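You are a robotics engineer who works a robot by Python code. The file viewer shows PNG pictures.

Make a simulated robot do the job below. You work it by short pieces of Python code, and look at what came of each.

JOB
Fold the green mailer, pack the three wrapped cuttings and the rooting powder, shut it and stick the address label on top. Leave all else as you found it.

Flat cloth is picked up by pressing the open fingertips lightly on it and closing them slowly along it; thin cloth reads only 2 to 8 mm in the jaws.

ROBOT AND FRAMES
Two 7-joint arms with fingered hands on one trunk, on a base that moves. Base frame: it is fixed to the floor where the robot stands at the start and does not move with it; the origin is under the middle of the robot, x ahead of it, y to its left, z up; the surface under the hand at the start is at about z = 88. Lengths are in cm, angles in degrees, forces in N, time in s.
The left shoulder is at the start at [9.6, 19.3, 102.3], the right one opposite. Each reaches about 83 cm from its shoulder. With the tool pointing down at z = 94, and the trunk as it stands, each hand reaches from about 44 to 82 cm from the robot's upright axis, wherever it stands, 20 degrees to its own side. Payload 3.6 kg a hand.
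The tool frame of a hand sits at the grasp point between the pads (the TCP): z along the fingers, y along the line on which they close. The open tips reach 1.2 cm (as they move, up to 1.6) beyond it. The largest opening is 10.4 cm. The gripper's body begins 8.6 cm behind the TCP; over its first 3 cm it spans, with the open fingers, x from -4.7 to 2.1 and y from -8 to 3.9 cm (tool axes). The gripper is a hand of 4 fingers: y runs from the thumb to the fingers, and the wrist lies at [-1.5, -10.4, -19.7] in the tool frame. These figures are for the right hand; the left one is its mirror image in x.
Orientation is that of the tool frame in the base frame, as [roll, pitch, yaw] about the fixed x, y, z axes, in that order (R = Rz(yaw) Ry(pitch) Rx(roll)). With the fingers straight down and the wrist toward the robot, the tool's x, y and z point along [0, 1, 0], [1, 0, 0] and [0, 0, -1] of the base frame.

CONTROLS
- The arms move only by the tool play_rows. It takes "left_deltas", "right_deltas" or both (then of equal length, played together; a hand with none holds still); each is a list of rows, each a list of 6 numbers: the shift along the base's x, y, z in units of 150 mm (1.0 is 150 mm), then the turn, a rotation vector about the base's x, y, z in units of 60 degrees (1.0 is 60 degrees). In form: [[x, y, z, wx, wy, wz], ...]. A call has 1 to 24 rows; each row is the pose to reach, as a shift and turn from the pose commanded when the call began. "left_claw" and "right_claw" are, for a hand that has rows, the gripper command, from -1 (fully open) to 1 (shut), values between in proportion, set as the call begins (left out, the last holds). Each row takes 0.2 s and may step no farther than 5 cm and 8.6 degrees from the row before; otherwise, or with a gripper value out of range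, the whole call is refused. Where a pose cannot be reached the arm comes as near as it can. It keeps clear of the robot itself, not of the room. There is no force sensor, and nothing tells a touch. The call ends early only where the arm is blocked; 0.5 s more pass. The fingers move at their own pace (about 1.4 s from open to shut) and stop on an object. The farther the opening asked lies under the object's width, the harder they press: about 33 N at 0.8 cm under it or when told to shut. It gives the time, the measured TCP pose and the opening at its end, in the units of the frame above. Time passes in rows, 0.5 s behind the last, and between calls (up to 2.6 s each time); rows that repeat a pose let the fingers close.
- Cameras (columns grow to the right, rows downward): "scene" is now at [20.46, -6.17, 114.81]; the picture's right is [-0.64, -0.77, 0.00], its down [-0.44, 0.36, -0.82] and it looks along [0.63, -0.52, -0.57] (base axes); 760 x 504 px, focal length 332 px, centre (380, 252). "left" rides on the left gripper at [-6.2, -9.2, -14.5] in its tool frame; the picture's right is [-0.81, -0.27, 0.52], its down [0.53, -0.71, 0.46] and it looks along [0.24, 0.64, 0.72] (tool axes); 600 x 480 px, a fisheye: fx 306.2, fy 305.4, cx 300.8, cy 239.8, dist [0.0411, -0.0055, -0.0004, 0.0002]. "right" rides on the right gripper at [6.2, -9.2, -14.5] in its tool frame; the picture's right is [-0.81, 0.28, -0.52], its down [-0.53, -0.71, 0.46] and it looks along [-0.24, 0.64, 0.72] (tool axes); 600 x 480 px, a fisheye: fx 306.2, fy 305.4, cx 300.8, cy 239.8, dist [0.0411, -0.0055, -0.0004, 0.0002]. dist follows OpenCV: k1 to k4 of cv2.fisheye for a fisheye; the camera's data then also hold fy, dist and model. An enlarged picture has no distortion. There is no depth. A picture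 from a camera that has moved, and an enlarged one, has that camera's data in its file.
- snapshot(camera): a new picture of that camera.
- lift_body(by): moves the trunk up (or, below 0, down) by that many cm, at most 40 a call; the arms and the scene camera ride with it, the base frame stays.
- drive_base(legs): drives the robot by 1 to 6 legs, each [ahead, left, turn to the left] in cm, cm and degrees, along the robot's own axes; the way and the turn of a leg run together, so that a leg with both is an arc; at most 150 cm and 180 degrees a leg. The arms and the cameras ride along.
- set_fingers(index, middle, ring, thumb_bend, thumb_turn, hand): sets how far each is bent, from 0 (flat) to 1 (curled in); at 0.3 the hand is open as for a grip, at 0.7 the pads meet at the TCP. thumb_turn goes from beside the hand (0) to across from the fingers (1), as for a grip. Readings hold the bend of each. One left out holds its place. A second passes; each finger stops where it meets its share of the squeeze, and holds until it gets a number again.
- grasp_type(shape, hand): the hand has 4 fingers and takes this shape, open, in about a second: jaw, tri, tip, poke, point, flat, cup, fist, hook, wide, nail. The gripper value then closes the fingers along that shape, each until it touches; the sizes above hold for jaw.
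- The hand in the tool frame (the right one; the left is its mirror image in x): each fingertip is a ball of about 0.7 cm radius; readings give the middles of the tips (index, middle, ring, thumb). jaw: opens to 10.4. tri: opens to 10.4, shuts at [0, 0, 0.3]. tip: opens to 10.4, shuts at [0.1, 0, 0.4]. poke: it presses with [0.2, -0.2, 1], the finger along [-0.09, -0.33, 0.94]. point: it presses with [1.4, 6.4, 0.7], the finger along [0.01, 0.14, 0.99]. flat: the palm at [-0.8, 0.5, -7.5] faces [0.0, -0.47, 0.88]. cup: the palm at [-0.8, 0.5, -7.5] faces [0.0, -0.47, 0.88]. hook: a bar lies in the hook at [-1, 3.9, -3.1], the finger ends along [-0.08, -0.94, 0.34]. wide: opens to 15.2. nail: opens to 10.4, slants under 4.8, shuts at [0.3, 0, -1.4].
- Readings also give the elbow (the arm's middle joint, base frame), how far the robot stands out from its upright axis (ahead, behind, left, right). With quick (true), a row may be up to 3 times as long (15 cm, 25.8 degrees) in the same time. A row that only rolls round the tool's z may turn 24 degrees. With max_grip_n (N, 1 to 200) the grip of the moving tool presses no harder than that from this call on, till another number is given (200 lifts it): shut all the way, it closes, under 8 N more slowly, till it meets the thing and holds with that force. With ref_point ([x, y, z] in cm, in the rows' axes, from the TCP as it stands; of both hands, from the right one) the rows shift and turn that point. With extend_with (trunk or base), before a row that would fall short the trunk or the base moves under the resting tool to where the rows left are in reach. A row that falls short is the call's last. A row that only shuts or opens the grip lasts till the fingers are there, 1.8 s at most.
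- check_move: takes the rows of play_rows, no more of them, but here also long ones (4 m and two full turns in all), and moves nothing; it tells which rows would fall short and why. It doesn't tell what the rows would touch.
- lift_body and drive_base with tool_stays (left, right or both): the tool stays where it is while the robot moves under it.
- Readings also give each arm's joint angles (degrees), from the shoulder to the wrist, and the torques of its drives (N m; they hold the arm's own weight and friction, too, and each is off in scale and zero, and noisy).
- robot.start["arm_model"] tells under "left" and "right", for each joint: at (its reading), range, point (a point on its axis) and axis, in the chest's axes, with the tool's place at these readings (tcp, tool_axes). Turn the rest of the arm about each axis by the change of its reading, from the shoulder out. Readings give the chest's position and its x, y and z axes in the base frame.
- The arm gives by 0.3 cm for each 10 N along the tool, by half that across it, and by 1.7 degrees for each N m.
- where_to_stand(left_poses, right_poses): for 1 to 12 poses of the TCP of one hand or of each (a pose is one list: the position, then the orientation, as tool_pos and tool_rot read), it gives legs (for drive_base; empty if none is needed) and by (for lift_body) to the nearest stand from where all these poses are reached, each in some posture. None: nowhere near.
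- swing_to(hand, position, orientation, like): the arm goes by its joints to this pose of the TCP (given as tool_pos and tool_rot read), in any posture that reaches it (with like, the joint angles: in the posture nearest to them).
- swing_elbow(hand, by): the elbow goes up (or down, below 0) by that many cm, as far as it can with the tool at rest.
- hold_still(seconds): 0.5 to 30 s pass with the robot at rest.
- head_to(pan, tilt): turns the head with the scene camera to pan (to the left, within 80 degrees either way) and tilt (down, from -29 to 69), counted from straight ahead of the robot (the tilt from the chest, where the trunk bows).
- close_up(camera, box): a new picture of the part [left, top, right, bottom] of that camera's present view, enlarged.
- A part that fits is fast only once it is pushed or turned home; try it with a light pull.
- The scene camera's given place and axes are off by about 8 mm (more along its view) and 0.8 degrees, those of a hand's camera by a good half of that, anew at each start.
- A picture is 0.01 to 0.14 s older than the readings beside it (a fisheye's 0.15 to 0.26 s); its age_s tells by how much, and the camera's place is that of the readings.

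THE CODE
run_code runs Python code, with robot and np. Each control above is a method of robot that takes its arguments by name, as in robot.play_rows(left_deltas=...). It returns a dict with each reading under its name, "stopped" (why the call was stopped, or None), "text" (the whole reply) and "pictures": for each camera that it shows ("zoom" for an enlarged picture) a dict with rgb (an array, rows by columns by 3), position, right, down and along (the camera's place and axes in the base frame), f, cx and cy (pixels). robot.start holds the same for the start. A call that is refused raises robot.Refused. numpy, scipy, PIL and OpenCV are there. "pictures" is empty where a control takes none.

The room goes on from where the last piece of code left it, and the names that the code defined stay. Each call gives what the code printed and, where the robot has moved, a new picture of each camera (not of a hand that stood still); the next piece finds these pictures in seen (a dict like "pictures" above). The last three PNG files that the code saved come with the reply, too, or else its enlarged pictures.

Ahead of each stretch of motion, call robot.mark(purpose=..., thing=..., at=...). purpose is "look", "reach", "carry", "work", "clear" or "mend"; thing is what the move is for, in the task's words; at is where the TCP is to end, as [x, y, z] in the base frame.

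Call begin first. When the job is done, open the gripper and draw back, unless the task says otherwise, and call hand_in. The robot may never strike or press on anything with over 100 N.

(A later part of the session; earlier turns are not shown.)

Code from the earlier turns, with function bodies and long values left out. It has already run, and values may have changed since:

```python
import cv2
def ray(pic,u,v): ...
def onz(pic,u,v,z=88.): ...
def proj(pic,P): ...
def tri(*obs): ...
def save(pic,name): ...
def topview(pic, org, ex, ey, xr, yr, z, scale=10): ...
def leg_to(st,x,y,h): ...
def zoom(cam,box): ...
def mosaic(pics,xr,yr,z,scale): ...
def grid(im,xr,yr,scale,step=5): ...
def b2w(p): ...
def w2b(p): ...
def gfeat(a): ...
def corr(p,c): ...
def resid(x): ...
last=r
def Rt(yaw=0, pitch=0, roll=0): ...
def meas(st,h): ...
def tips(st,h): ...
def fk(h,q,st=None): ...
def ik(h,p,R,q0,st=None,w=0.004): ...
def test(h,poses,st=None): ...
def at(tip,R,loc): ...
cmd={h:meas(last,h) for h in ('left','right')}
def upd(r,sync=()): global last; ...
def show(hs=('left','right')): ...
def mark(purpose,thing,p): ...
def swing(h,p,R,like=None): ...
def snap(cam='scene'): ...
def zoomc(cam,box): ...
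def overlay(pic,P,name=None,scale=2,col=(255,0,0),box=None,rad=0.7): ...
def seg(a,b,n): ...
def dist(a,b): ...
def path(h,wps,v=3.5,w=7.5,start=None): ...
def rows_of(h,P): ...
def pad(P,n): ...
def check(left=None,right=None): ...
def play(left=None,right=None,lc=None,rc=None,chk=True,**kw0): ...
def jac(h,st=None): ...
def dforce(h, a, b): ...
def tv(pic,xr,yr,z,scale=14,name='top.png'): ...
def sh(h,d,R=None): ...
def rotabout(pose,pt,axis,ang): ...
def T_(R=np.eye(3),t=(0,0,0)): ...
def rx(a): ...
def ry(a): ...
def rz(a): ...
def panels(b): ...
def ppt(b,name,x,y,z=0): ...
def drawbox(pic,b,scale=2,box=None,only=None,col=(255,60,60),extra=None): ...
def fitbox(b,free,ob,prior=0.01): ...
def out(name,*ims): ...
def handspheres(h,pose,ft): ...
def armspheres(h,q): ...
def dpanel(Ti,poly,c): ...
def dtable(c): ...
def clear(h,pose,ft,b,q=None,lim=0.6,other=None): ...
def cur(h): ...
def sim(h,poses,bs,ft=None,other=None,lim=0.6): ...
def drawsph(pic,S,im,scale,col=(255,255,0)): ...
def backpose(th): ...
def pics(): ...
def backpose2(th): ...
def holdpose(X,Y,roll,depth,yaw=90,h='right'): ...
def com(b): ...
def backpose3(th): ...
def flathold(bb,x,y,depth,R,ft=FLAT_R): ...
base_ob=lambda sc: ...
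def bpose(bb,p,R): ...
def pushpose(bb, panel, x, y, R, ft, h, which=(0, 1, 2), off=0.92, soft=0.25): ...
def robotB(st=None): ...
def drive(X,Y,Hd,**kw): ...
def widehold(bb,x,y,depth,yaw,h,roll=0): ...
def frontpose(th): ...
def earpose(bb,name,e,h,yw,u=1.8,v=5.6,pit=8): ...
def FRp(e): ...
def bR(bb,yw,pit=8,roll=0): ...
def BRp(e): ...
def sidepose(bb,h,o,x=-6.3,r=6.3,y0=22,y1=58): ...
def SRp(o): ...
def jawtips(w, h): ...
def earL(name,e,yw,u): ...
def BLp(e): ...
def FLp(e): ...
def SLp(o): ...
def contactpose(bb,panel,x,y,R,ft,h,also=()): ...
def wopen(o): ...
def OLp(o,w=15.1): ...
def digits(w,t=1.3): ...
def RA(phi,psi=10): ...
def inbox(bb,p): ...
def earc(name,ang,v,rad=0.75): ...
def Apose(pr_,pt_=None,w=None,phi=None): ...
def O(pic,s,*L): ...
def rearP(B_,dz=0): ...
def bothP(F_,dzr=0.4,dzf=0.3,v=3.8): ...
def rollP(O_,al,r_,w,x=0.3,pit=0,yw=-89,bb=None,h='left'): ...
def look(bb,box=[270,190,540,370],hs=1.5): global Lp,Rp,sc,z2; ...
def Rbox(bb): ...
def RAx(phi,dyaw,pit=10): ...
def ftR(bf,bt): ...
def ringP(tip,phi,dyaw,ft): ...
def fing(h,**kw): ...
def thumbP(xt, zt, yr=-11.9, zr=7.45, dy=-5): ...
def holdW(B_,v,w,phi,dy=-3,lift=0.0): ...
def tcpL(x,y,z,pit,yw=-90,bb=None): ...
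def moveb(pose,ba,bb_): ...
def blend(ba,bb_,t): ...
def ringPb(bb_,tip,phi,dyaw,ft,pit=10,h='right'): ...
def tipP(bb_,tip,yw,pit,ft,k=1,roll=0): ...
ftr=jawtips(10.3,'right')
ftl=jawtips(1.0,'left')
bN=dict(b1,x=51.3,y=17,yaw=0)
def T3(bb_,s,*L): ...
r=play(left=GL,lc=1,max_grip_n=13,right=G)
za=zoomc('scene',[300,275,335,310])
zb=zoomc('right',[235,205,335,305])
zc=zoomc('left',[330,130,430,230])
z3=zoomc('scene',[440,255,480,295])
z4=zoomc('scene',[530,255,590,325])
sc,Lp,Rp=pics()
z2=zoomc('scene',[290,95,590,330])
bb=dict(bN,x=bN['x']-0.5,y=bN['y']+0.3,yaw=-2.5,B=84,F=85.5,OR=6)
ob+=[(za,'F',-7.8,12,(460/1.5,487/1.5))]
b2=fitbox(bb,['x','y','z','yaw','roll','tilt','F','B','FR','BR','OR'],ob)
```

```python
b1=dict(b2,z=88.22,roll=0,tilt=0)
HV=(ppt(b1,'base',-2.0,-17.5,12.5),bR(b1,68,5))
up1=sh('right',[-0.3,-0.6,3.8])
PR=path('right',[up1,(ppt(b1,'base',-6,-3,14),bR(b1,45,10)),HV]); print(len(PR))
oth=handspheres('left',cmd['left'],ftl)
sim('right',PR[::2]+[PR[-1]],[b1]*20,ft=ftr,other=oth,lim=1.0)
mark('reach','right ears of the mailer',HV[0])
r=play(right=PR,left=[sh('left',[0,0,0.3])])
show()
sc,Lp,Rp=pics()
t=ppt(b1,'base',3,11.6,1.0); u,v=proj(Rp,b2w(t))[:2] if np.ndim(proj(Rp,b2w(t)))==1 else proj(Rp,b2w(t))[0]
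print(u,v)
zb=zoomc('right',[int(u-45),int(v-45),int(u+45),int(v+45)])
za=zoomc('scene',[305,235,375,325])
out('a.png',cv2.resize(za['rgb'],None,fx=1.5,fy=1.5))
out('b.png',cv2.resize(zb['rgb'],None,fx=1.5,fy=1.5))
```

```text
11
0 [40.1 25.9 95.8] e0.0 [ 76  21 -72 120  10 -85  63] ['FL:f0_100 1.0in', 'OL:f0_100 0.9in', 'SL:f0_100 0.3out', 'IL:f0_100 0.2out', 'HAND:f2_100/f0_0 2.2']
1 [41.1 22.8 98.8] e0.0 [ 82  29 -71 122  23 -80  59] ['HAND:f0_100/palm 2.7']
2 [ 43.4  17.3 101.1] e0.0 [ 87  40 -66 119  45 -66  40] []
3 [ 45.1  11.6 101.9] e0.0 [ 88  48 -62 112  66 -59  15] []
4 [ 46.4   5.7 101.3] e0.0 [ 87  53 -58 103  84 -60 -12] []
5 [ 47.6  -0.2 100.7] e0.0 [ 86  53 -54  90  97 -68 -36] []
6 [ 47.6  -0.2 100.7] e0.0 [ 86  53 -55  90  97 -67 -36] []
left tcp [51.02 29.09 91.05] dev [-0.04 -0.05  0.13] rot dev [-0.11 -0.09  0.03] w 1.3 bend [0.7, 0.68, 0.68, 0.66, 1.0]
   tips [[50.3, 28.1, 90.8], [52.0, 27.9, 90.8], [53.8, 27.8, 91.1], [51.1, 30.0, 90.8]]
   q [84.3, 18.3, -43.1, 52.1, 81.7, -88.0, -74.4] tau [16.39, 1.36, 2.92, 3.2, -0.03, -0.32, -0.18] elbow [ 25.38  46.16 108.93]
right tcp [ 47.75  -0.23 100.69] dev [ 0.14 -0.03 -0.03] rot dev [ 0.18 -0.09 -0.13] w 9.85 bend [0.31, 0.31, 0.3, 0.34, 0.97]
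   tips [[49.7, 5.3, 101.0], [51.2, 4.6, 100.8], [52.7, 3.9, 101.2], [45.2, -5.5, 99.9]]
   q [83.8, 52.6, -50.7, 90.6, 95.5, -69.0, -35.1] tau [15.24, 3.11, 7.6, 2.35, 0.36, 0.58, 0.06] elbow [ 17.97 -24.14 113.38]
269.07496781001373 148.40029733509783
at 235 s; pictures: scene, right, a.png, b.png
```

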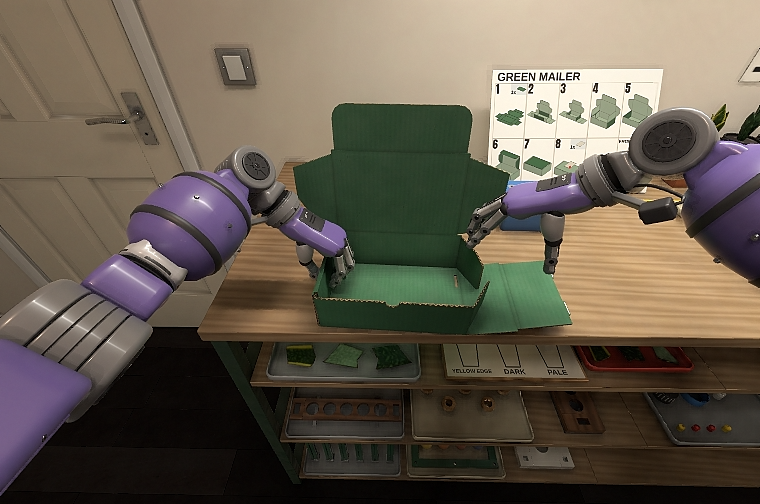

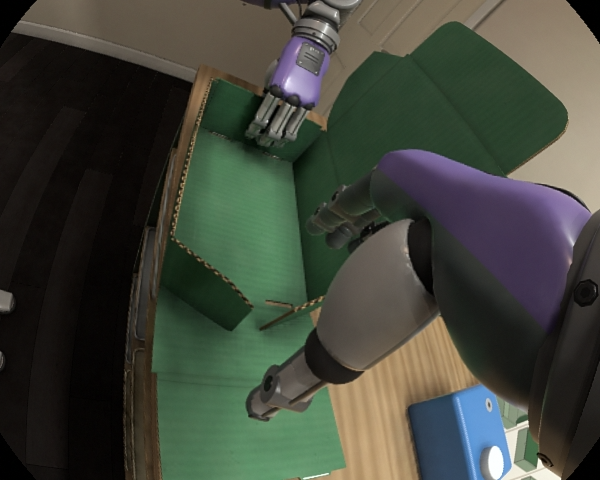

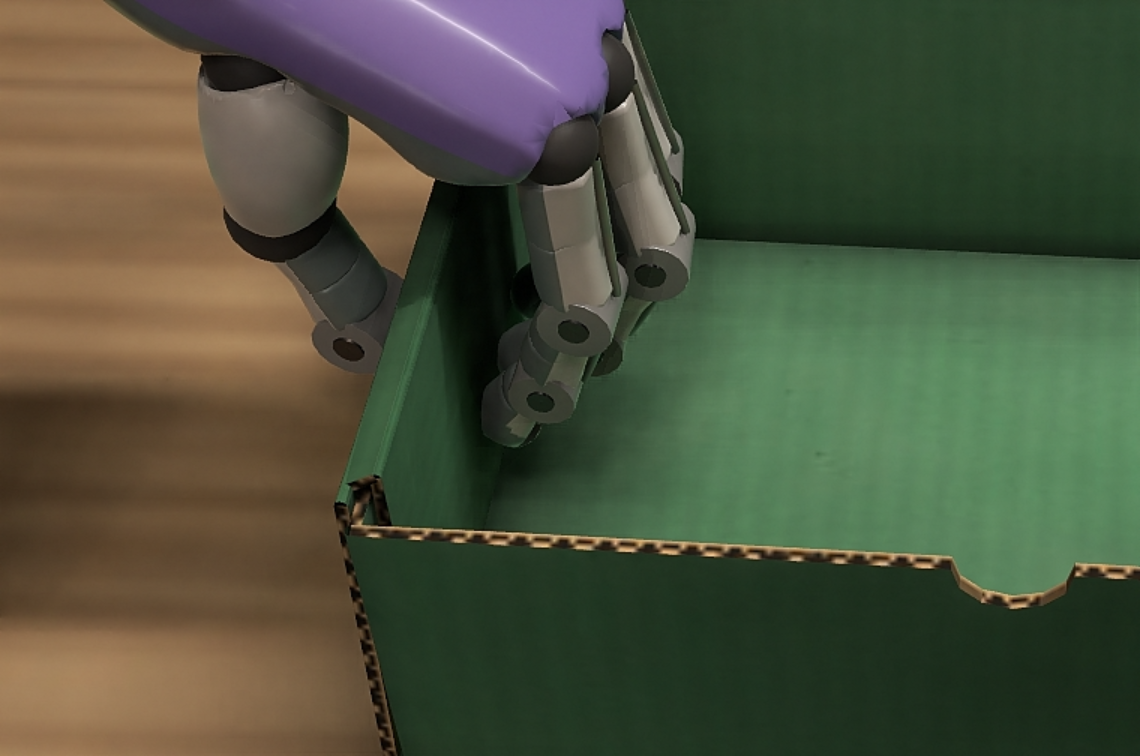

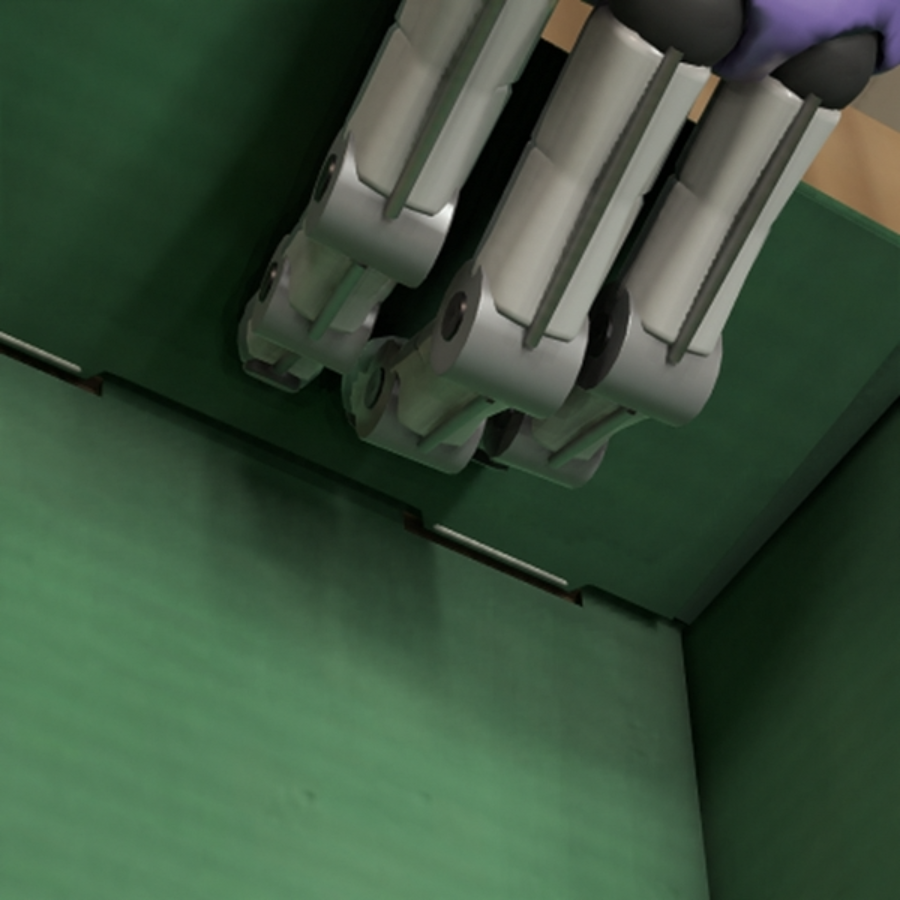

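```python
zb=zoomc('right',[255,138,295,170]); zc=zoomc('right',[200,115,245,150])
out('a.png',cv2.resize(zb['rgb'],None,fx=2,fy=2,interpolation=cv2.INTER_CUBIC))
out('b.png',cv2.resize(zc['rgb'],None,fx=2,fy=2,interpolation=cv2.INTER_CUBIC))
print(inbox(b1,w2b(np.array(zb['position']))), zb['f'], zb['rgb'].shape)
```

```text
[-11.13 -24.14  25.27] 2238.2 (600, 600, 3)
at 235 s; pictures: a.png, b.png
```

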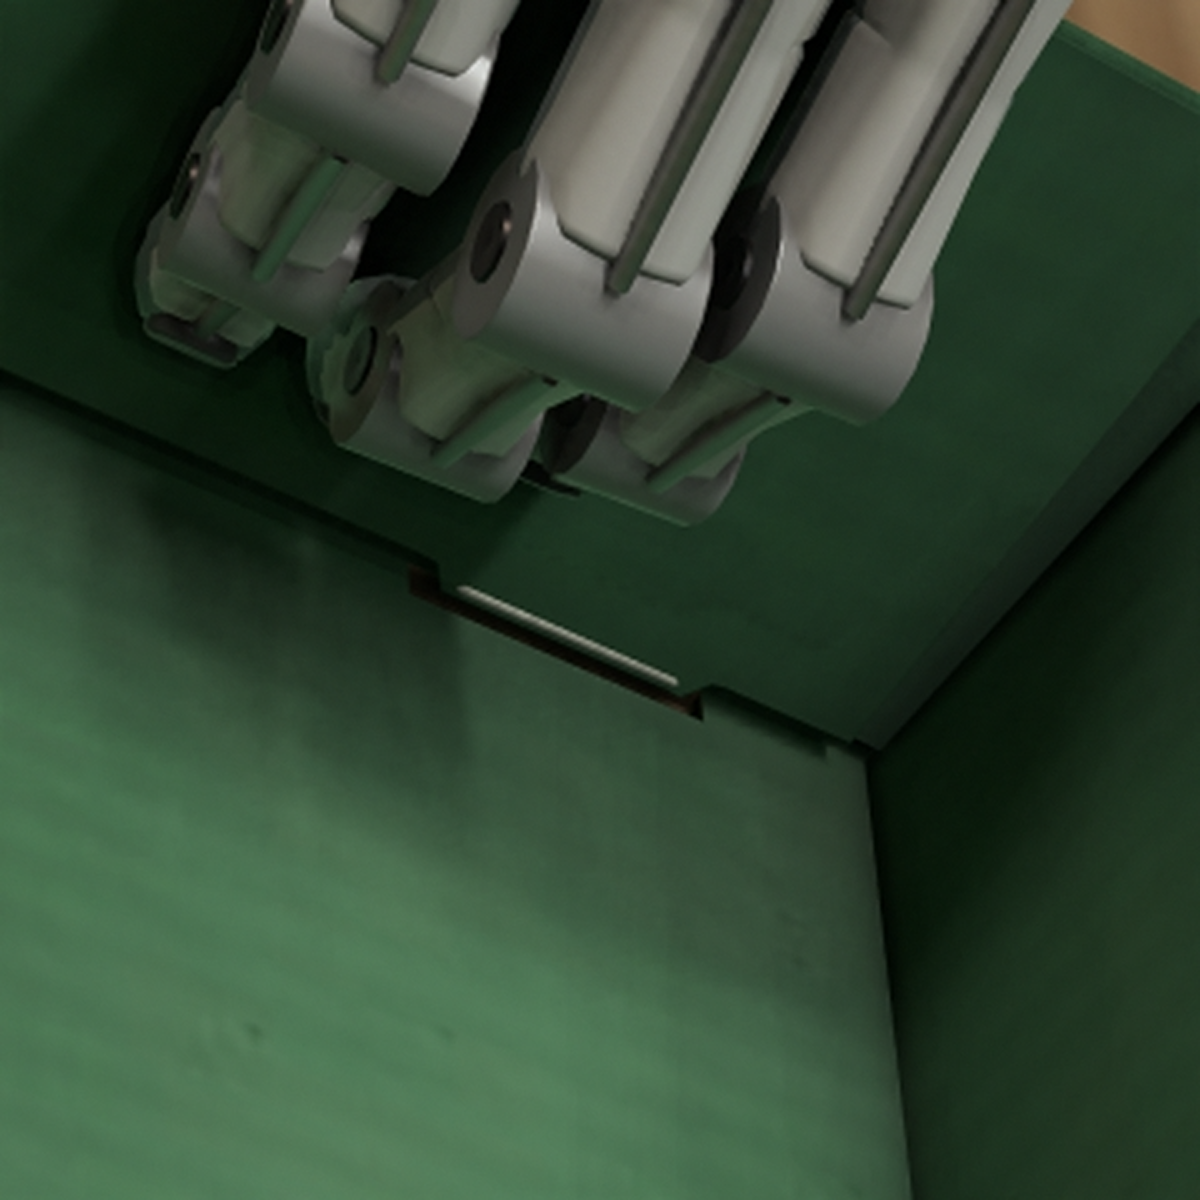

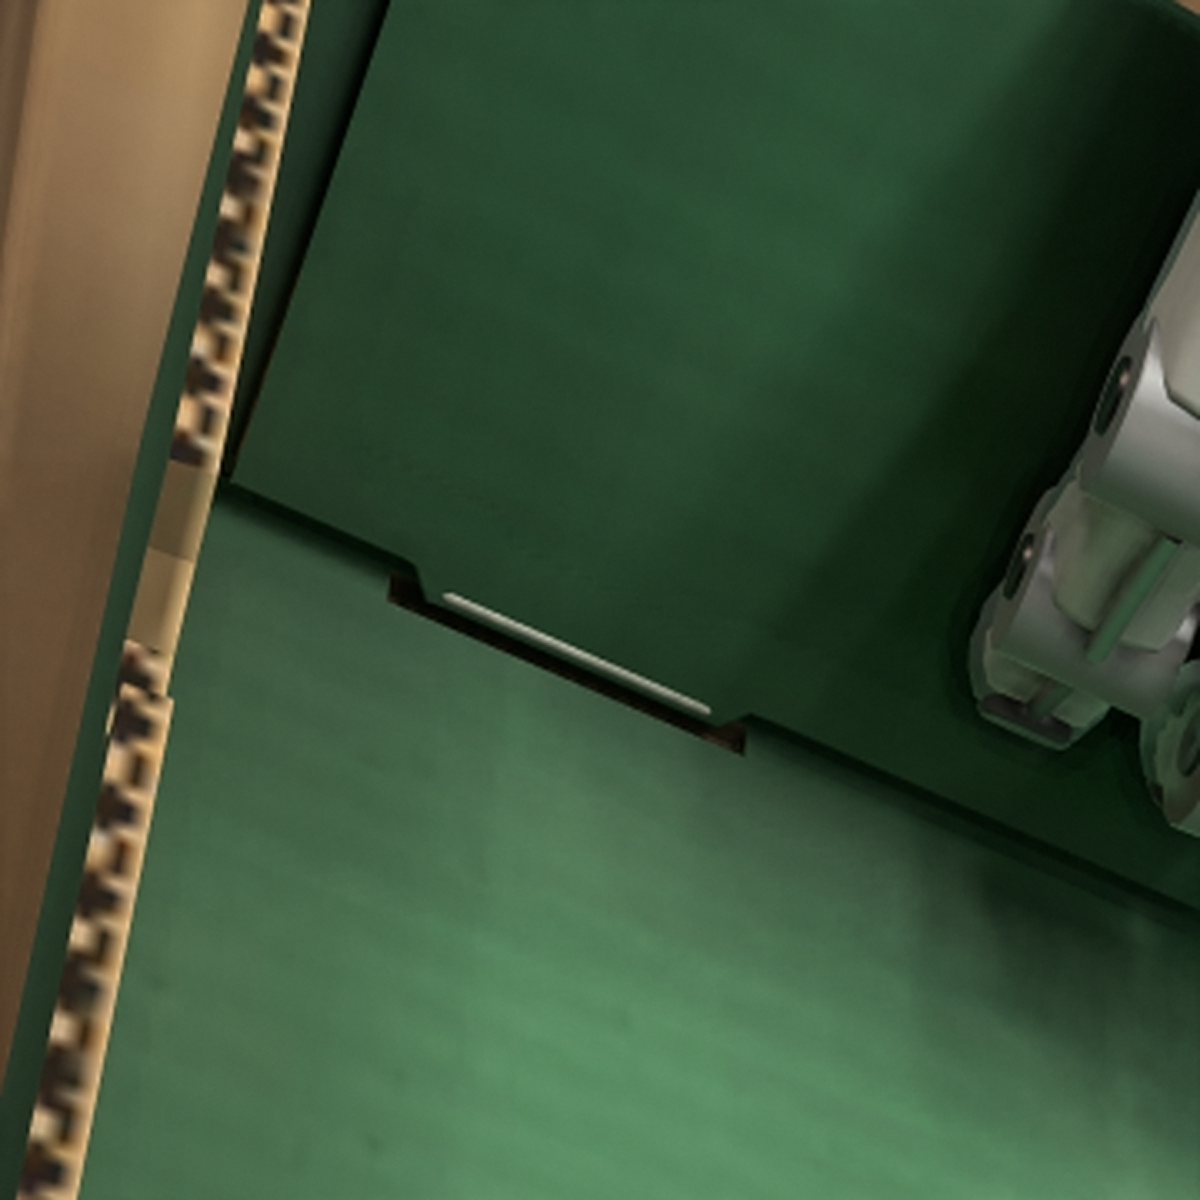

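```python
ft13=jawtips(13.1,'right')
HA=ringPb(b1,(3.6,-12.9,10.2),15,-6,ft13)
HB=ringPb(b1,(3.9,-12.5,8.9),18,-6,ft13)
HC=ringPb(b1,(4.85,-12.4,8.35),17.5,-6,ft13)
for P in (HA,HB,HC): print([inbox(b1,P[0]+P[1]@t) for t in ft13[[2,3]]],clear('right',P,ft13,b1,lim=0.8))
mid=(0.5*(cmd['right'][0]+HA[0])+np.array([-0.5,0,1.5]),seg(cmd['right'],HA,2)[0][1])
PR=path('right',[mid,HA])+[HB,HC]; print(len(PR))
for P in PR:
    c=clear('right',P,ft13,b1,lim=0.9)
    if c: print(inbox(b1,P[0]),c)
mark('mend','front and back walls of the mailer (hold both upright so the left tabs can drop)',HC[0])
r=play(right=PR,rc=1-2*13.1/15.2)
show(); print([inbox(b1,t) for t in tips(last,'right')])
look(b1,[290,190,570,370])
```

```text
[array([  3.6, -12.9,  10.2]), array([-11.09, -11.35,   9.12])] []
[array([  3.9, -12.5,   8.9]), array([-10.73, -11.1 ,   7.06])] ['BR:f2_75 0.8out']
[array([  4.85, -12.4 ,   8.35]), array([ -9.79, -10.97,   6.64])] ['F:th_100 0.4out', 'FR:th_75 0.5out', 'BR:f2_75 0.1out']
16
[ -3.74 -10.92   9.14] ['BR:f2_75 0.8out']
[ -2.79 -10.81   8.66] ['F:th_100 0.4out', 'FR:th_75 0.5out', 'BR:f2_75 0.1out']
left tcp [51.04 29.12 91.06] dev [-0.03 -0.02  0.14] rot dev [-0.11 -0.09  0.03] w 1.1 bend [0.69, 0.67, 0.68, 0.67, 1.0]
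   tips [[50.4, 28.2, 90.8], [52.0, 27.8, 90.8], [53.7, 27.8, 91.1], [51.1, 30.0, 90.8]]
   q [84.3, 18.3, -43.2, 51.9, 81.6, -88.0, -74.6] tau [16.25, 0.93, 2.88, 2.87, 0.2, -0.35, -0.17] elbow [ 25.29  46.14 109.04]
right tcp [47.24  6.55 97.  ] dev [0.01 0.02 0.12] rot dev [0.19 0.2  0.13] w 13.16 bend [0.23, 0.23, 0.21, 0.0, 1.0]
   tips [[53.8, 5.3, 99.7], [54.3, 5.1, 98.1], [54.7, 4.4, 96.8], [40.1, 6.8, 95.0]]
   q [35.7, 40.3, -22.8, 92.6, 138.7, -25.5, -26.5] tau [10.5, 6.41, 5.91, 5.49, 0.38, 0.06, -0.02] elbow [  7.03 -19.92  98.49]
[array([  3.86, -11.61,  11.5 ]), array([  4.32, -11.85,   9.9 ]), array([  4.84, -12.48,   8.58]), array([ -9.94, -10.98,   6.75])]
at 238 s; pictures: scene, right, a.png, b.png
```

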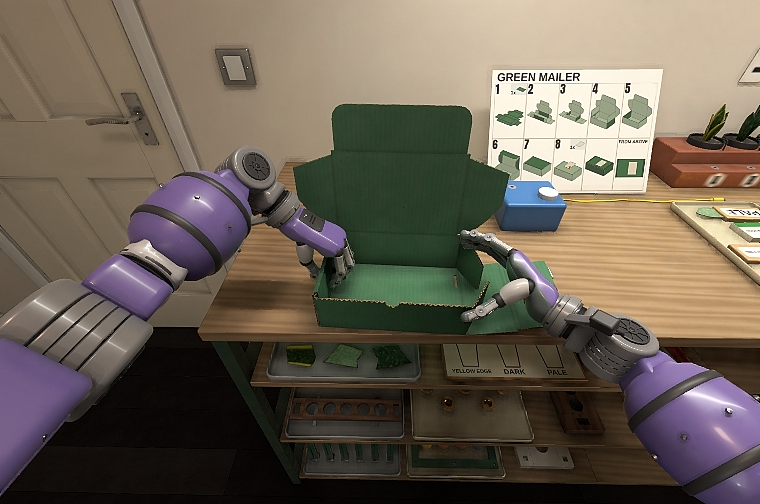

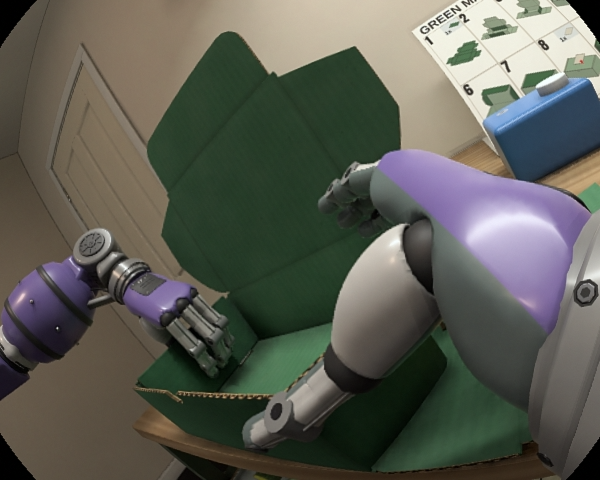

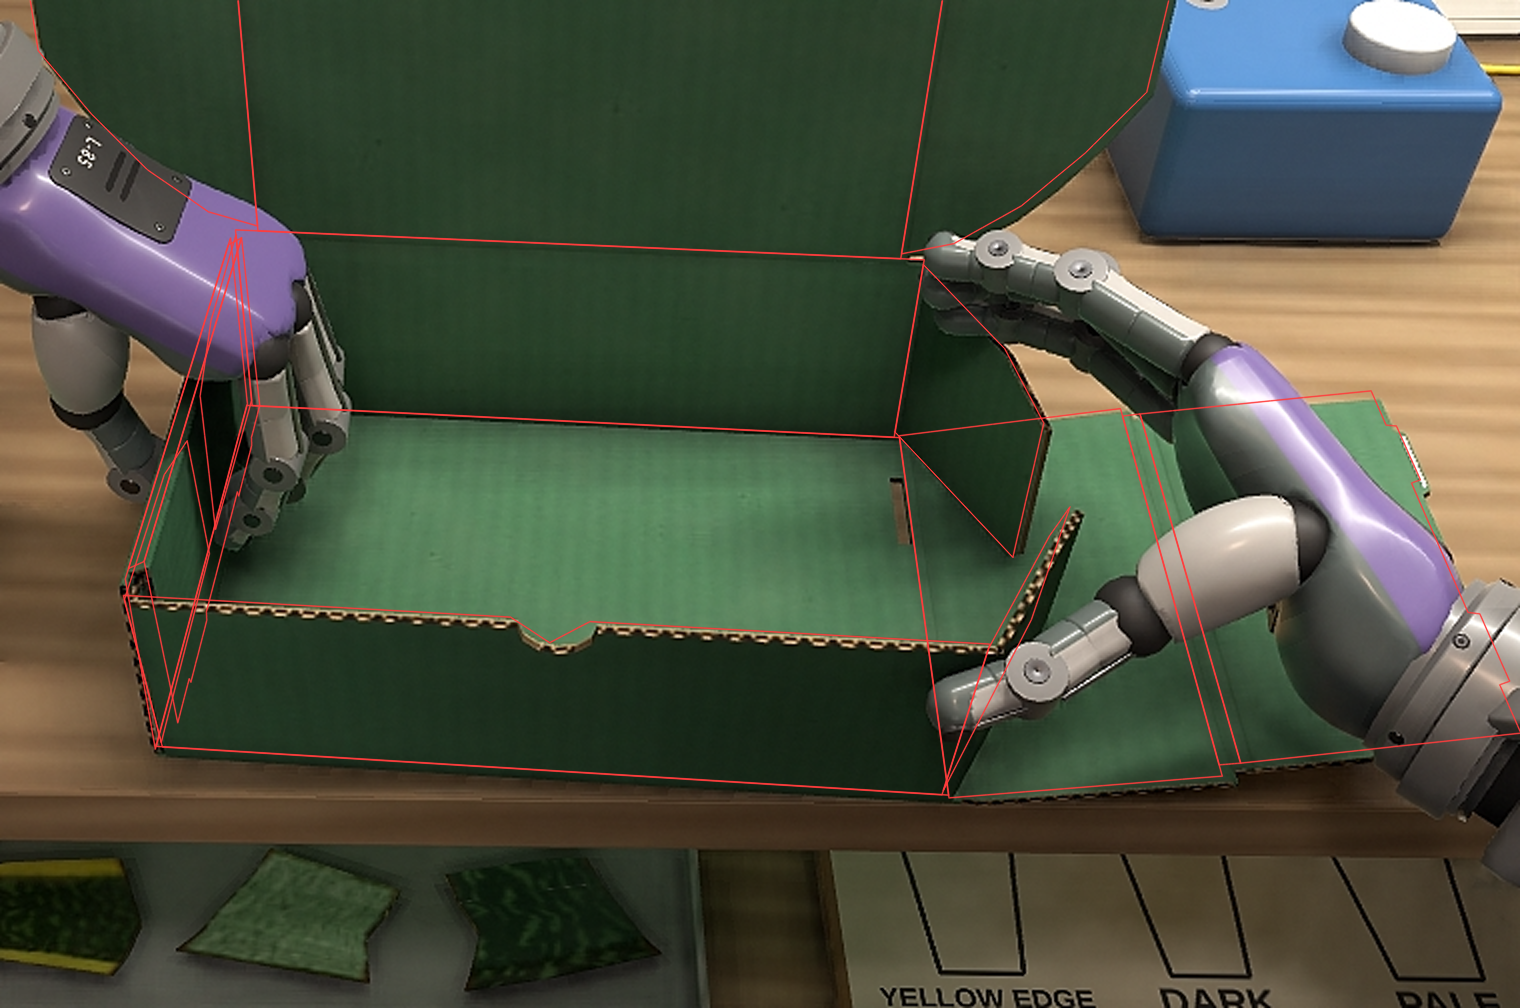

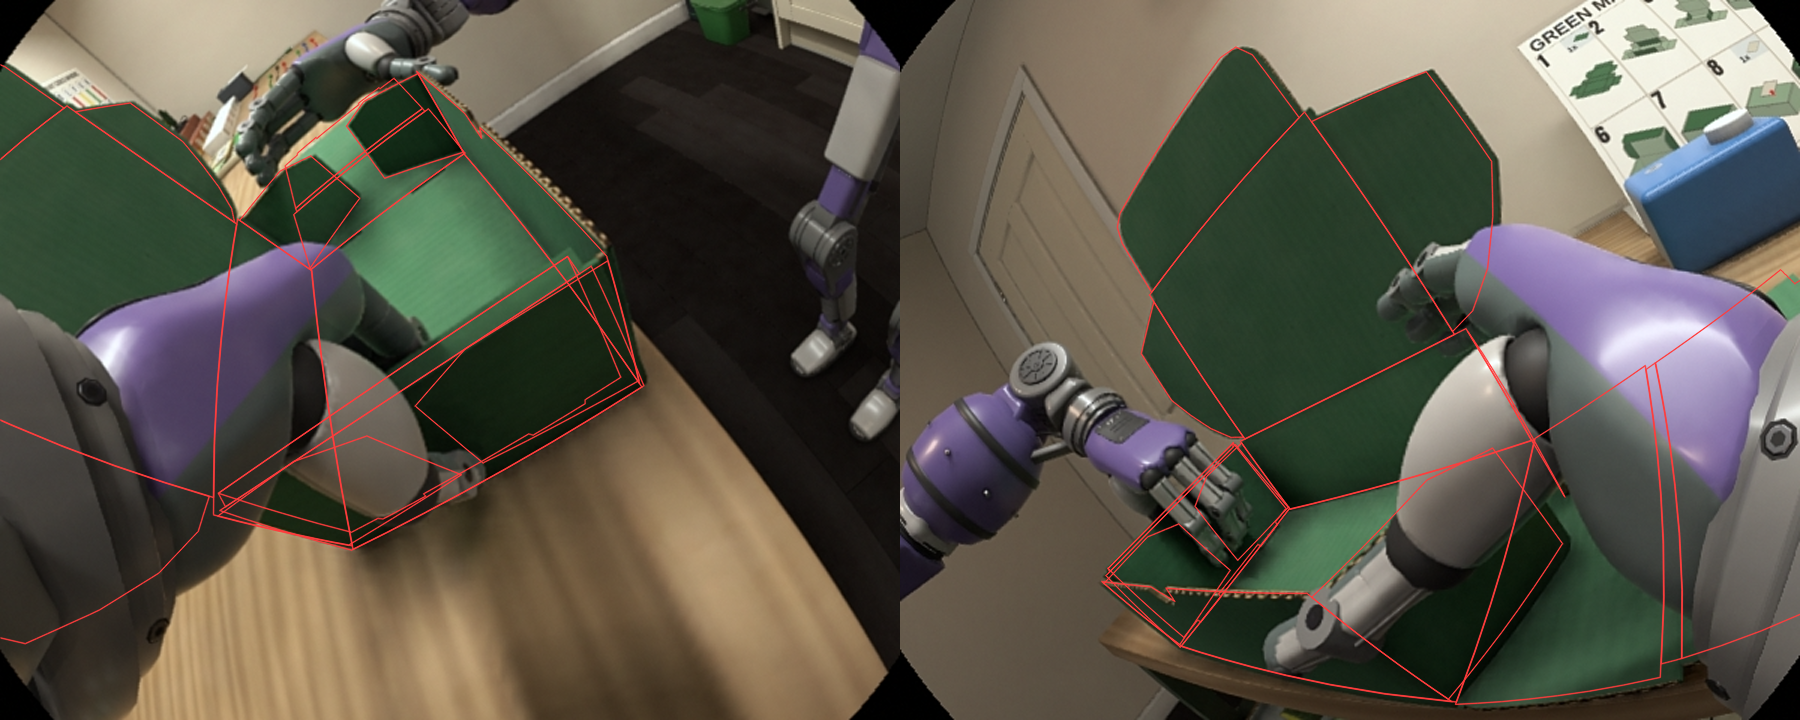

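```python
ft11=jawtips(11.6,'right')
HD1=ringPb(b1,(4.2,-12.2,7.9),18,-5.5,ft11); HD2=ringPb(b1,(4.2,-12.2,7.4),17,-5.5,ft11)
print([inbox(b1,HD2[0]+HD2[1]@t) for t in ft11[[2,3]]], inbox(b1,HD2[0]), inbox(b1,cmd['left'][0]))
GL=[sh('left',[0,0,dz]) for dz in (0,0,0,-0.3,-0.6,-0.9,-1.1)]
mark('work','left inner wall of the mailer (draw it down so the tabs drop in)',GL[-1][0])
r=play(left=GL,right=[HD1,HD2],rc=1-2*11.6/15.2,lc=1,max_grip_n=10)
show(); print([inbox(b1,t) for t in tips(last,'right')],[inbox(b1,t) for t in tips(last,'left')])
def tabs():
    sc,Lp,Rp=pics()
    u,v=np.ravel(proj(Rp,b2w(ppt(b1,'base',4.2,11.6,0.8))))[:2]
    zb=zoomc('right',[int(u-28),int(v-28),int(u+28),int(v+28)])
    za=zoomc('scene',[300,275,335,310])
    out('c.png',cv2.resize(za['rgb'],None,fx=1.2,fy=1.2),cv2.resize(zb['rgb'],None,fx=1.5,fy=1.5))
look(dict(b1,F=89,B=89,OR=7),[290,190,570,370]); tabs()
```

```text
[array([  4.2, -12.2,   7.4]), array([ -9.02, -10.88,   6.24])] [ -2.76 -11.06   8.05] [-0.32 11.99  2.7 ]
left tcp [51.12 29.01 90.55] dev [ 0.05 -0.13  0.73] rot dev [-0.21 -0.19  0.03] w 0.94 bend [0.69, 0.67, 0.68, 0.67, 1.0]
   tips [[50.3, 28.1, 90.3], [52.1, 27.8, 90.3], [53.7, 27.7, 90.6], [51.1, 30.0, 90.3]]
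   q [84.0, 17.8, -43.2, 50.7, 81.5, -87.3, -75.7] tau [12.52, 0.64, 1.49, 1.75, -0.63, 0.05, -0.33] elbow [ 24.94  45.98 108.73]
right tcp [47.15  6.12 96.51] dev [-0.09 -0.15  0.24] rot dev [-0.28 -0.35  0.27] w 10.44 bend [0.33, 0.31, 0.32, 0.38, 0.97]
   tips [[52.4, 6.1, 98.7], [53.0, 5.7, 97.1], [53.2, 5.0, 95.9], [41.3, 6.8, 94.7]]
   q [35.8, 40.0, -22.4, 91.1, 138.7, -27.6, -27.1] tau [9.68, 5.43, 4.83, 4.37, 0.23, 0.16, 0.09] elbow [  7.04 -19.67  98.17]
[array([  2.35, -10.9 ,  10.46]), array([  3.06, -11.23,   8.88]), array([  3.31, -11.95,   7.66]), array([ -8.73, -10.87,   6.51])] [array([-1.01, 10.87,  2.06]), array([ 0.79, 10.76,  2.06]), array([ 2.44, 10.73,  2.42]), array([-0.35, 12.82,  2.13])]
at 240 s; pictures: scene, right, left, a.png, b.png, c.png
```

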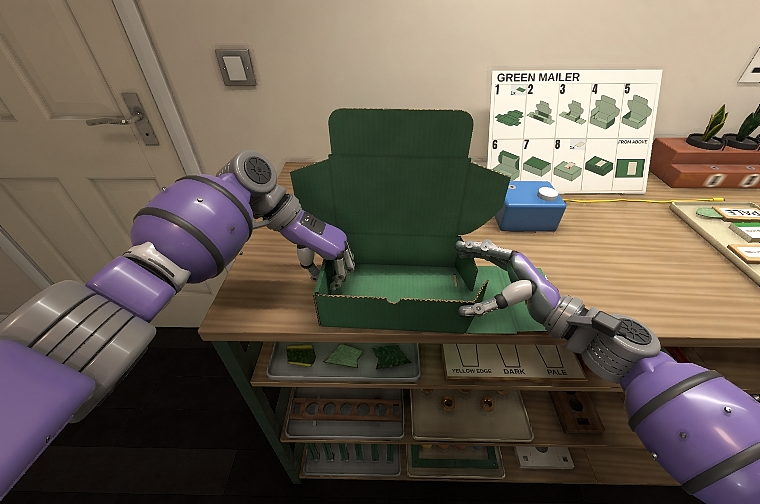

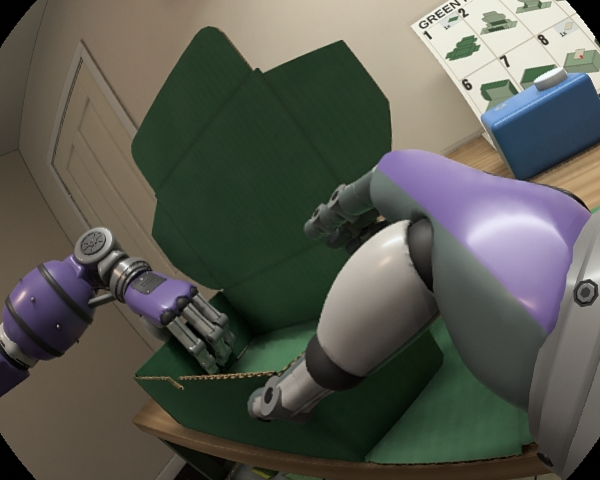

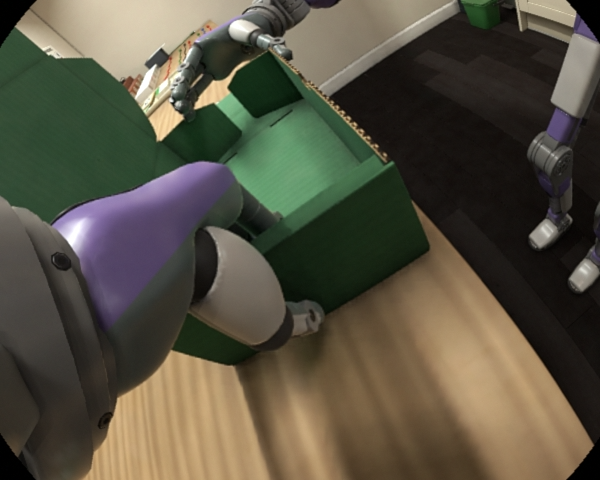

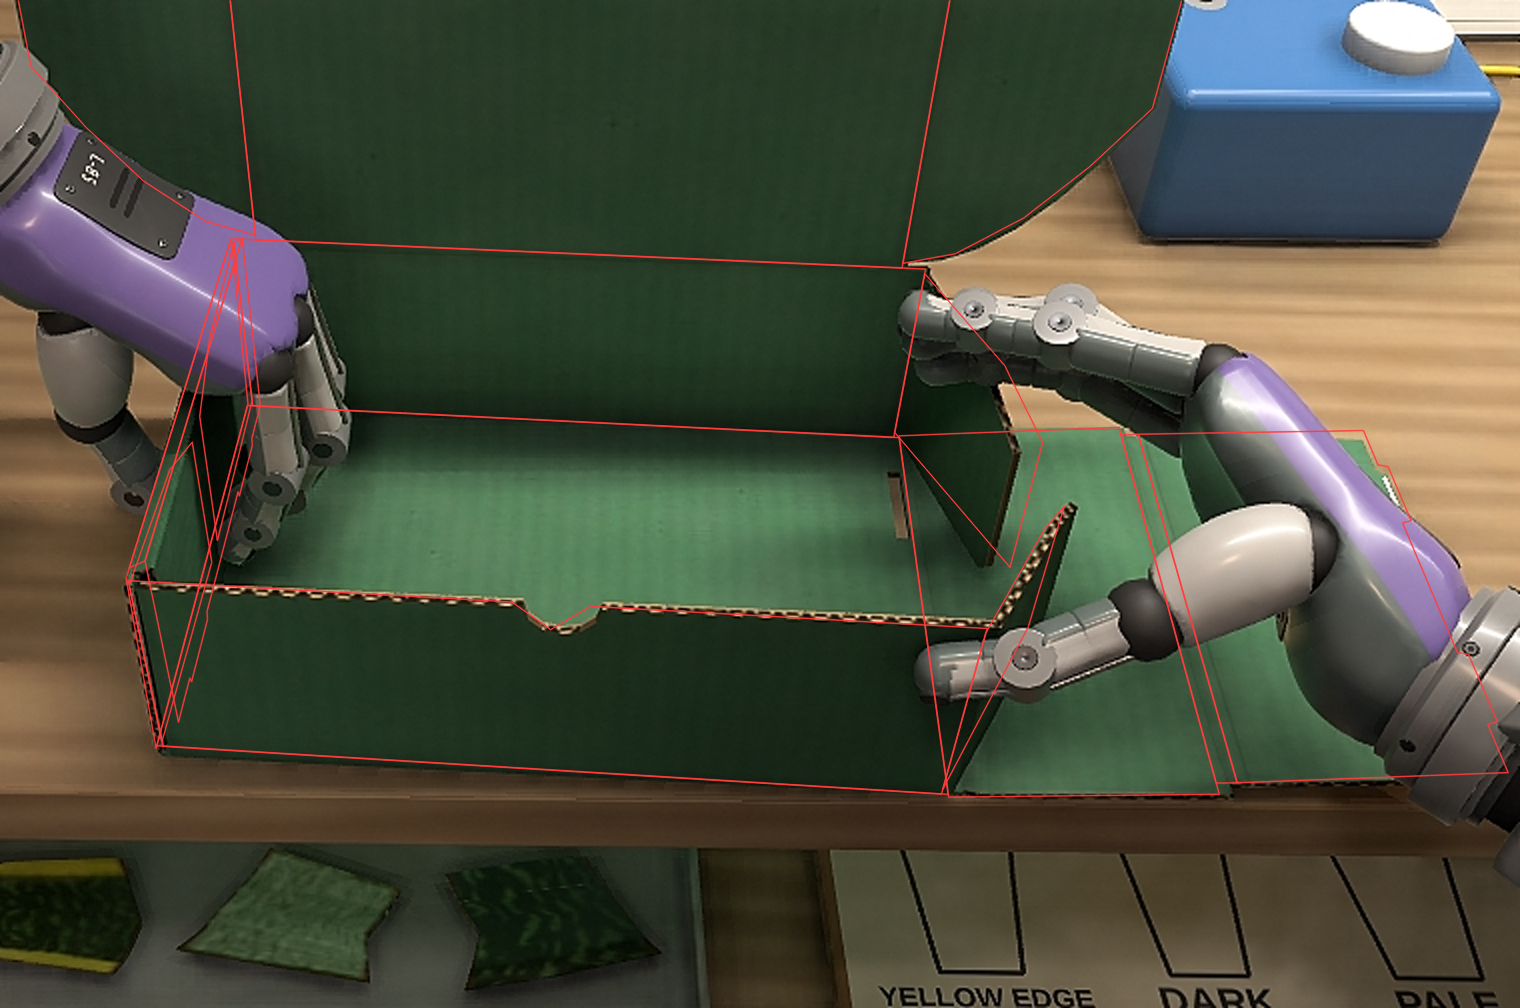

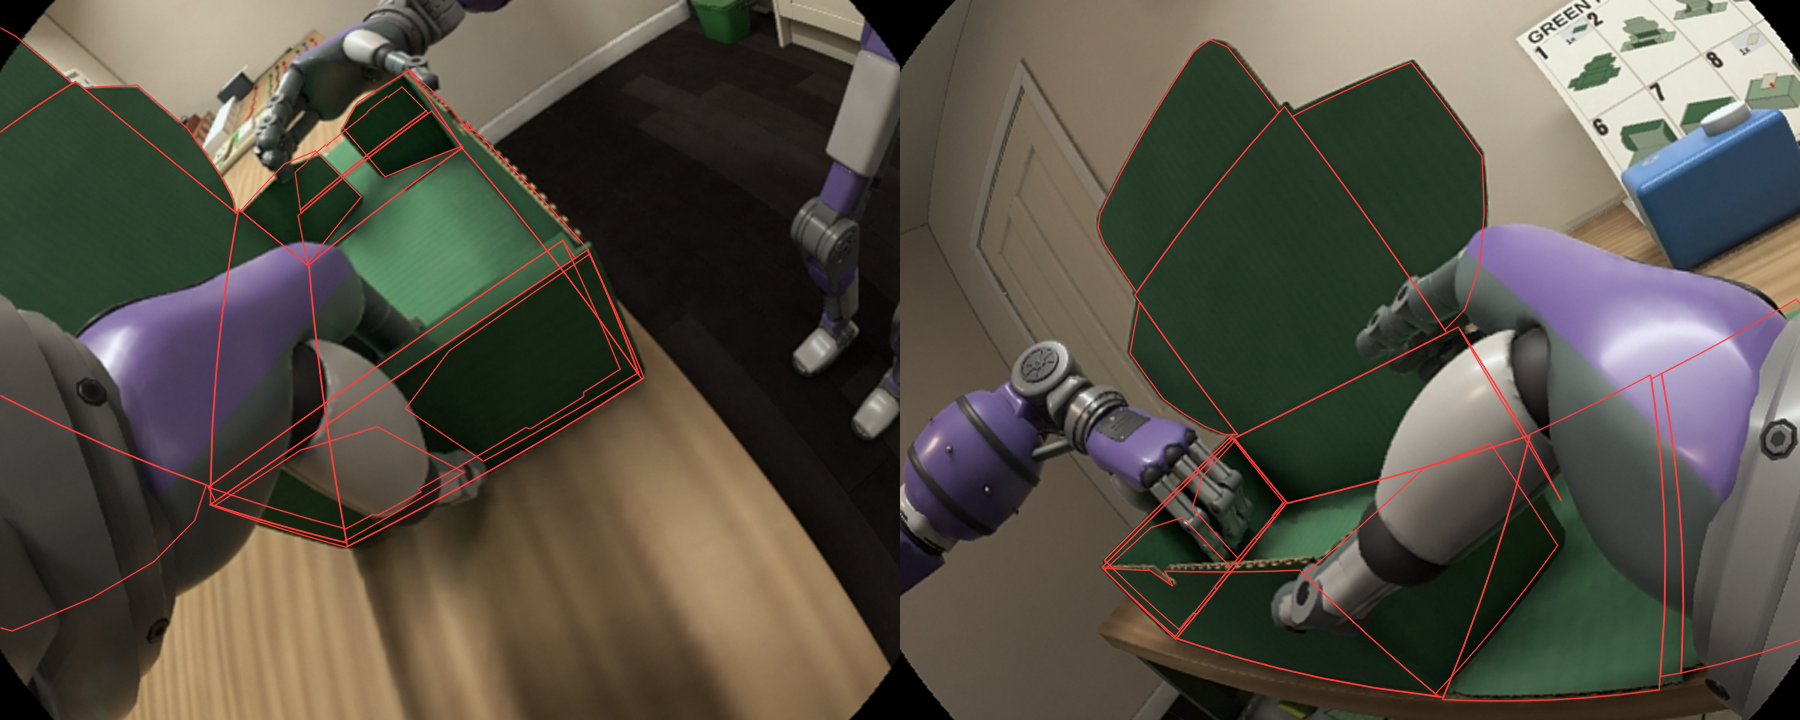

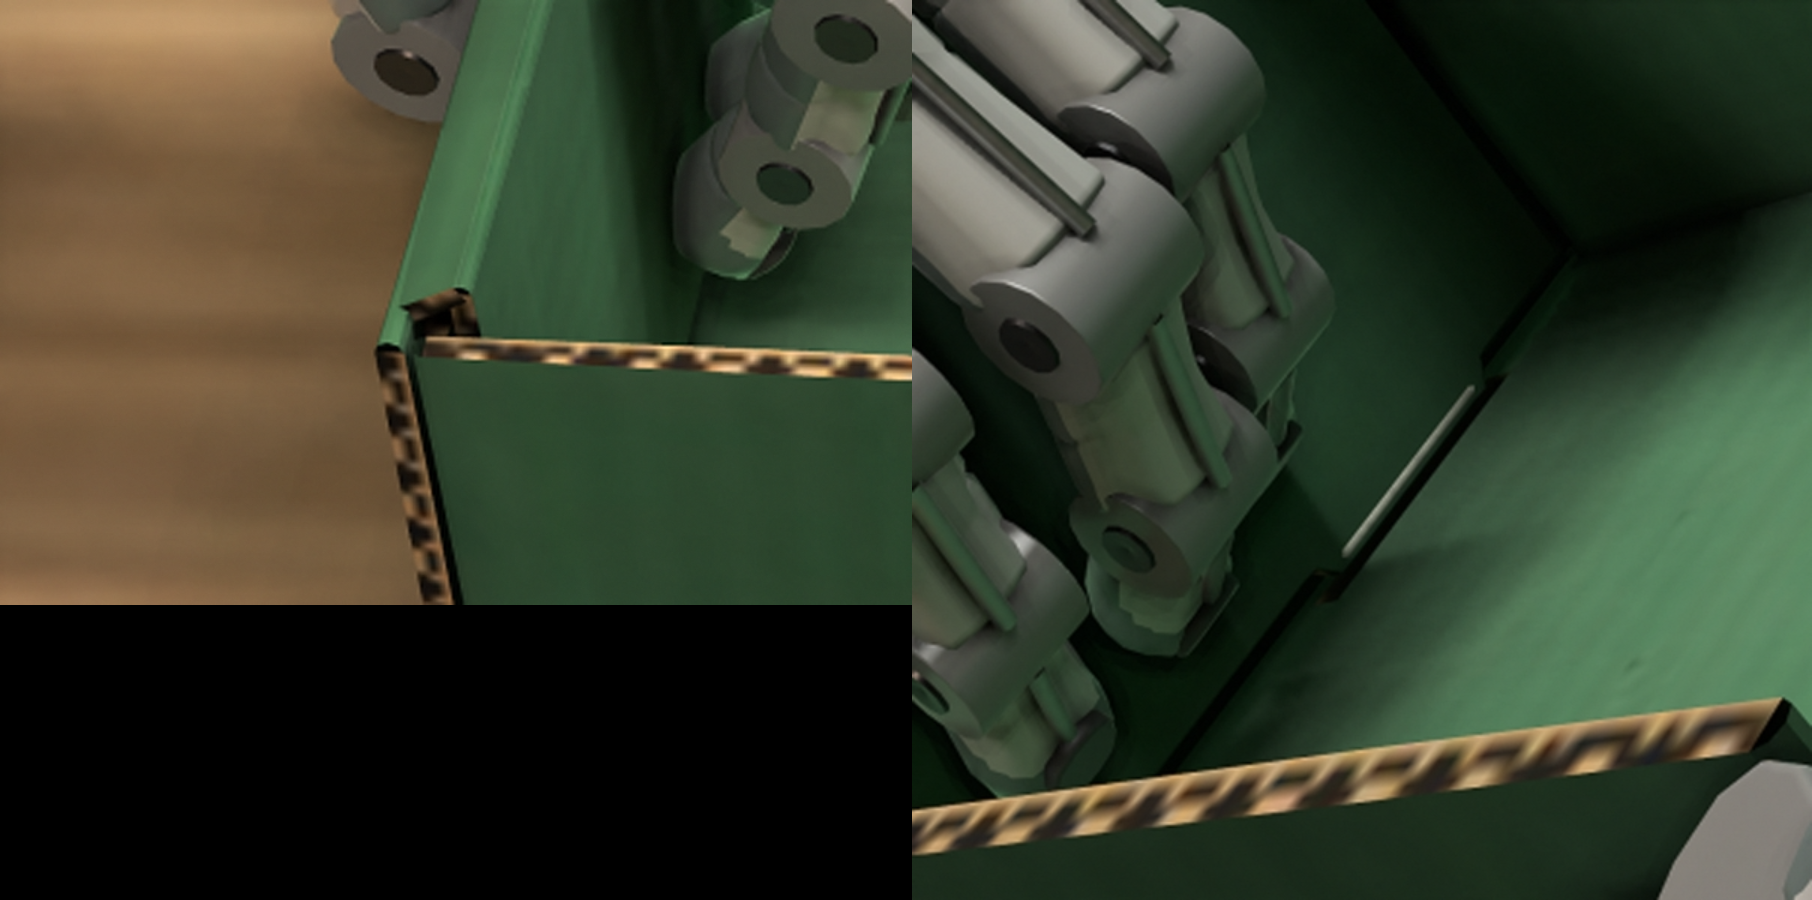

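```python
GL=[sh('left',[0,0,0.1])]*3
r=play(left=GL,lc=1-2*1.1/15.2)
show(); print([inbox(b1,t) for t in tips(last,'right')],[inbox(b1,t) for t in tips(last,'left')], last['left_fingertips'])
z2=zoomc('scene',[290,190,570,370]); out('a.png',drawbox(z2,dict(b1,F=89,B=89,OR=7),2)); tabs()
```

```text
left tcp [51.   29.06 90.15] dev [-0.07 -0.08  0.23] rot dev [-0.    0.    0.03] w 1.06 bend [0.67, 0.66, 0.67, 0.66, 1.0]
   tips [[50.2, 27.9, 89.7], [52.0, 27.8, 89.8], [53.7, 27.7, 90.2], [51.1, 30.0, 89.9]]
   q [83.8, 17.7, -43.3, 50.4, 81.3, -87.2, -76.0] tau [18.58, 1.55, 3.74, 3.59, 0.24, -0.17, -0.17] elbow [ 25.34  45.75 108.91]
right tcp [47.26  6.18 96.36] dev [ 0.02 -0.09  0.09] rot dev [-0.22 -0.27  0.07] w 10.83 bend [0.33, 0.3, 0.33, 0.38, 0.97]
   tips [[52.4, 6.2, 98.5], [53.2, 5.7, 97.0], [53.2, 5.1, 95.7], [41.3, 6.8, 94.6]]
   q [35.7, 39.9, -22.4, 91.3, 138.7, -27.1, -27.0] tau [8.65, 6.36, 4.9, 3.98, 0.19, 0.08, 0.05] elbow [  7.04 -19.67  98.17]
[array([  2.35, -10.85,  10.23]), array([  3.26, -11.24,   8.79]), array([  3.3 , -11.83,   7.47]), array([ -8.76, -10.88,   6.34])] [array([-1.13, 10.7 ,  1.49]), array([ 0.71, 10.69,  1.56]), array([ 2.35, 10.67,  2.02]), array([-0.38, 12.88,  1.7 ])] [[-0.73, 1.21, 0.44], [1.11, 1.21, 0.37], [2.75, 1.22, -0.09], [0.0, -0.97, 0.23]]
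at 241 s; pictures: scene, right, left, a.png, c.png
```

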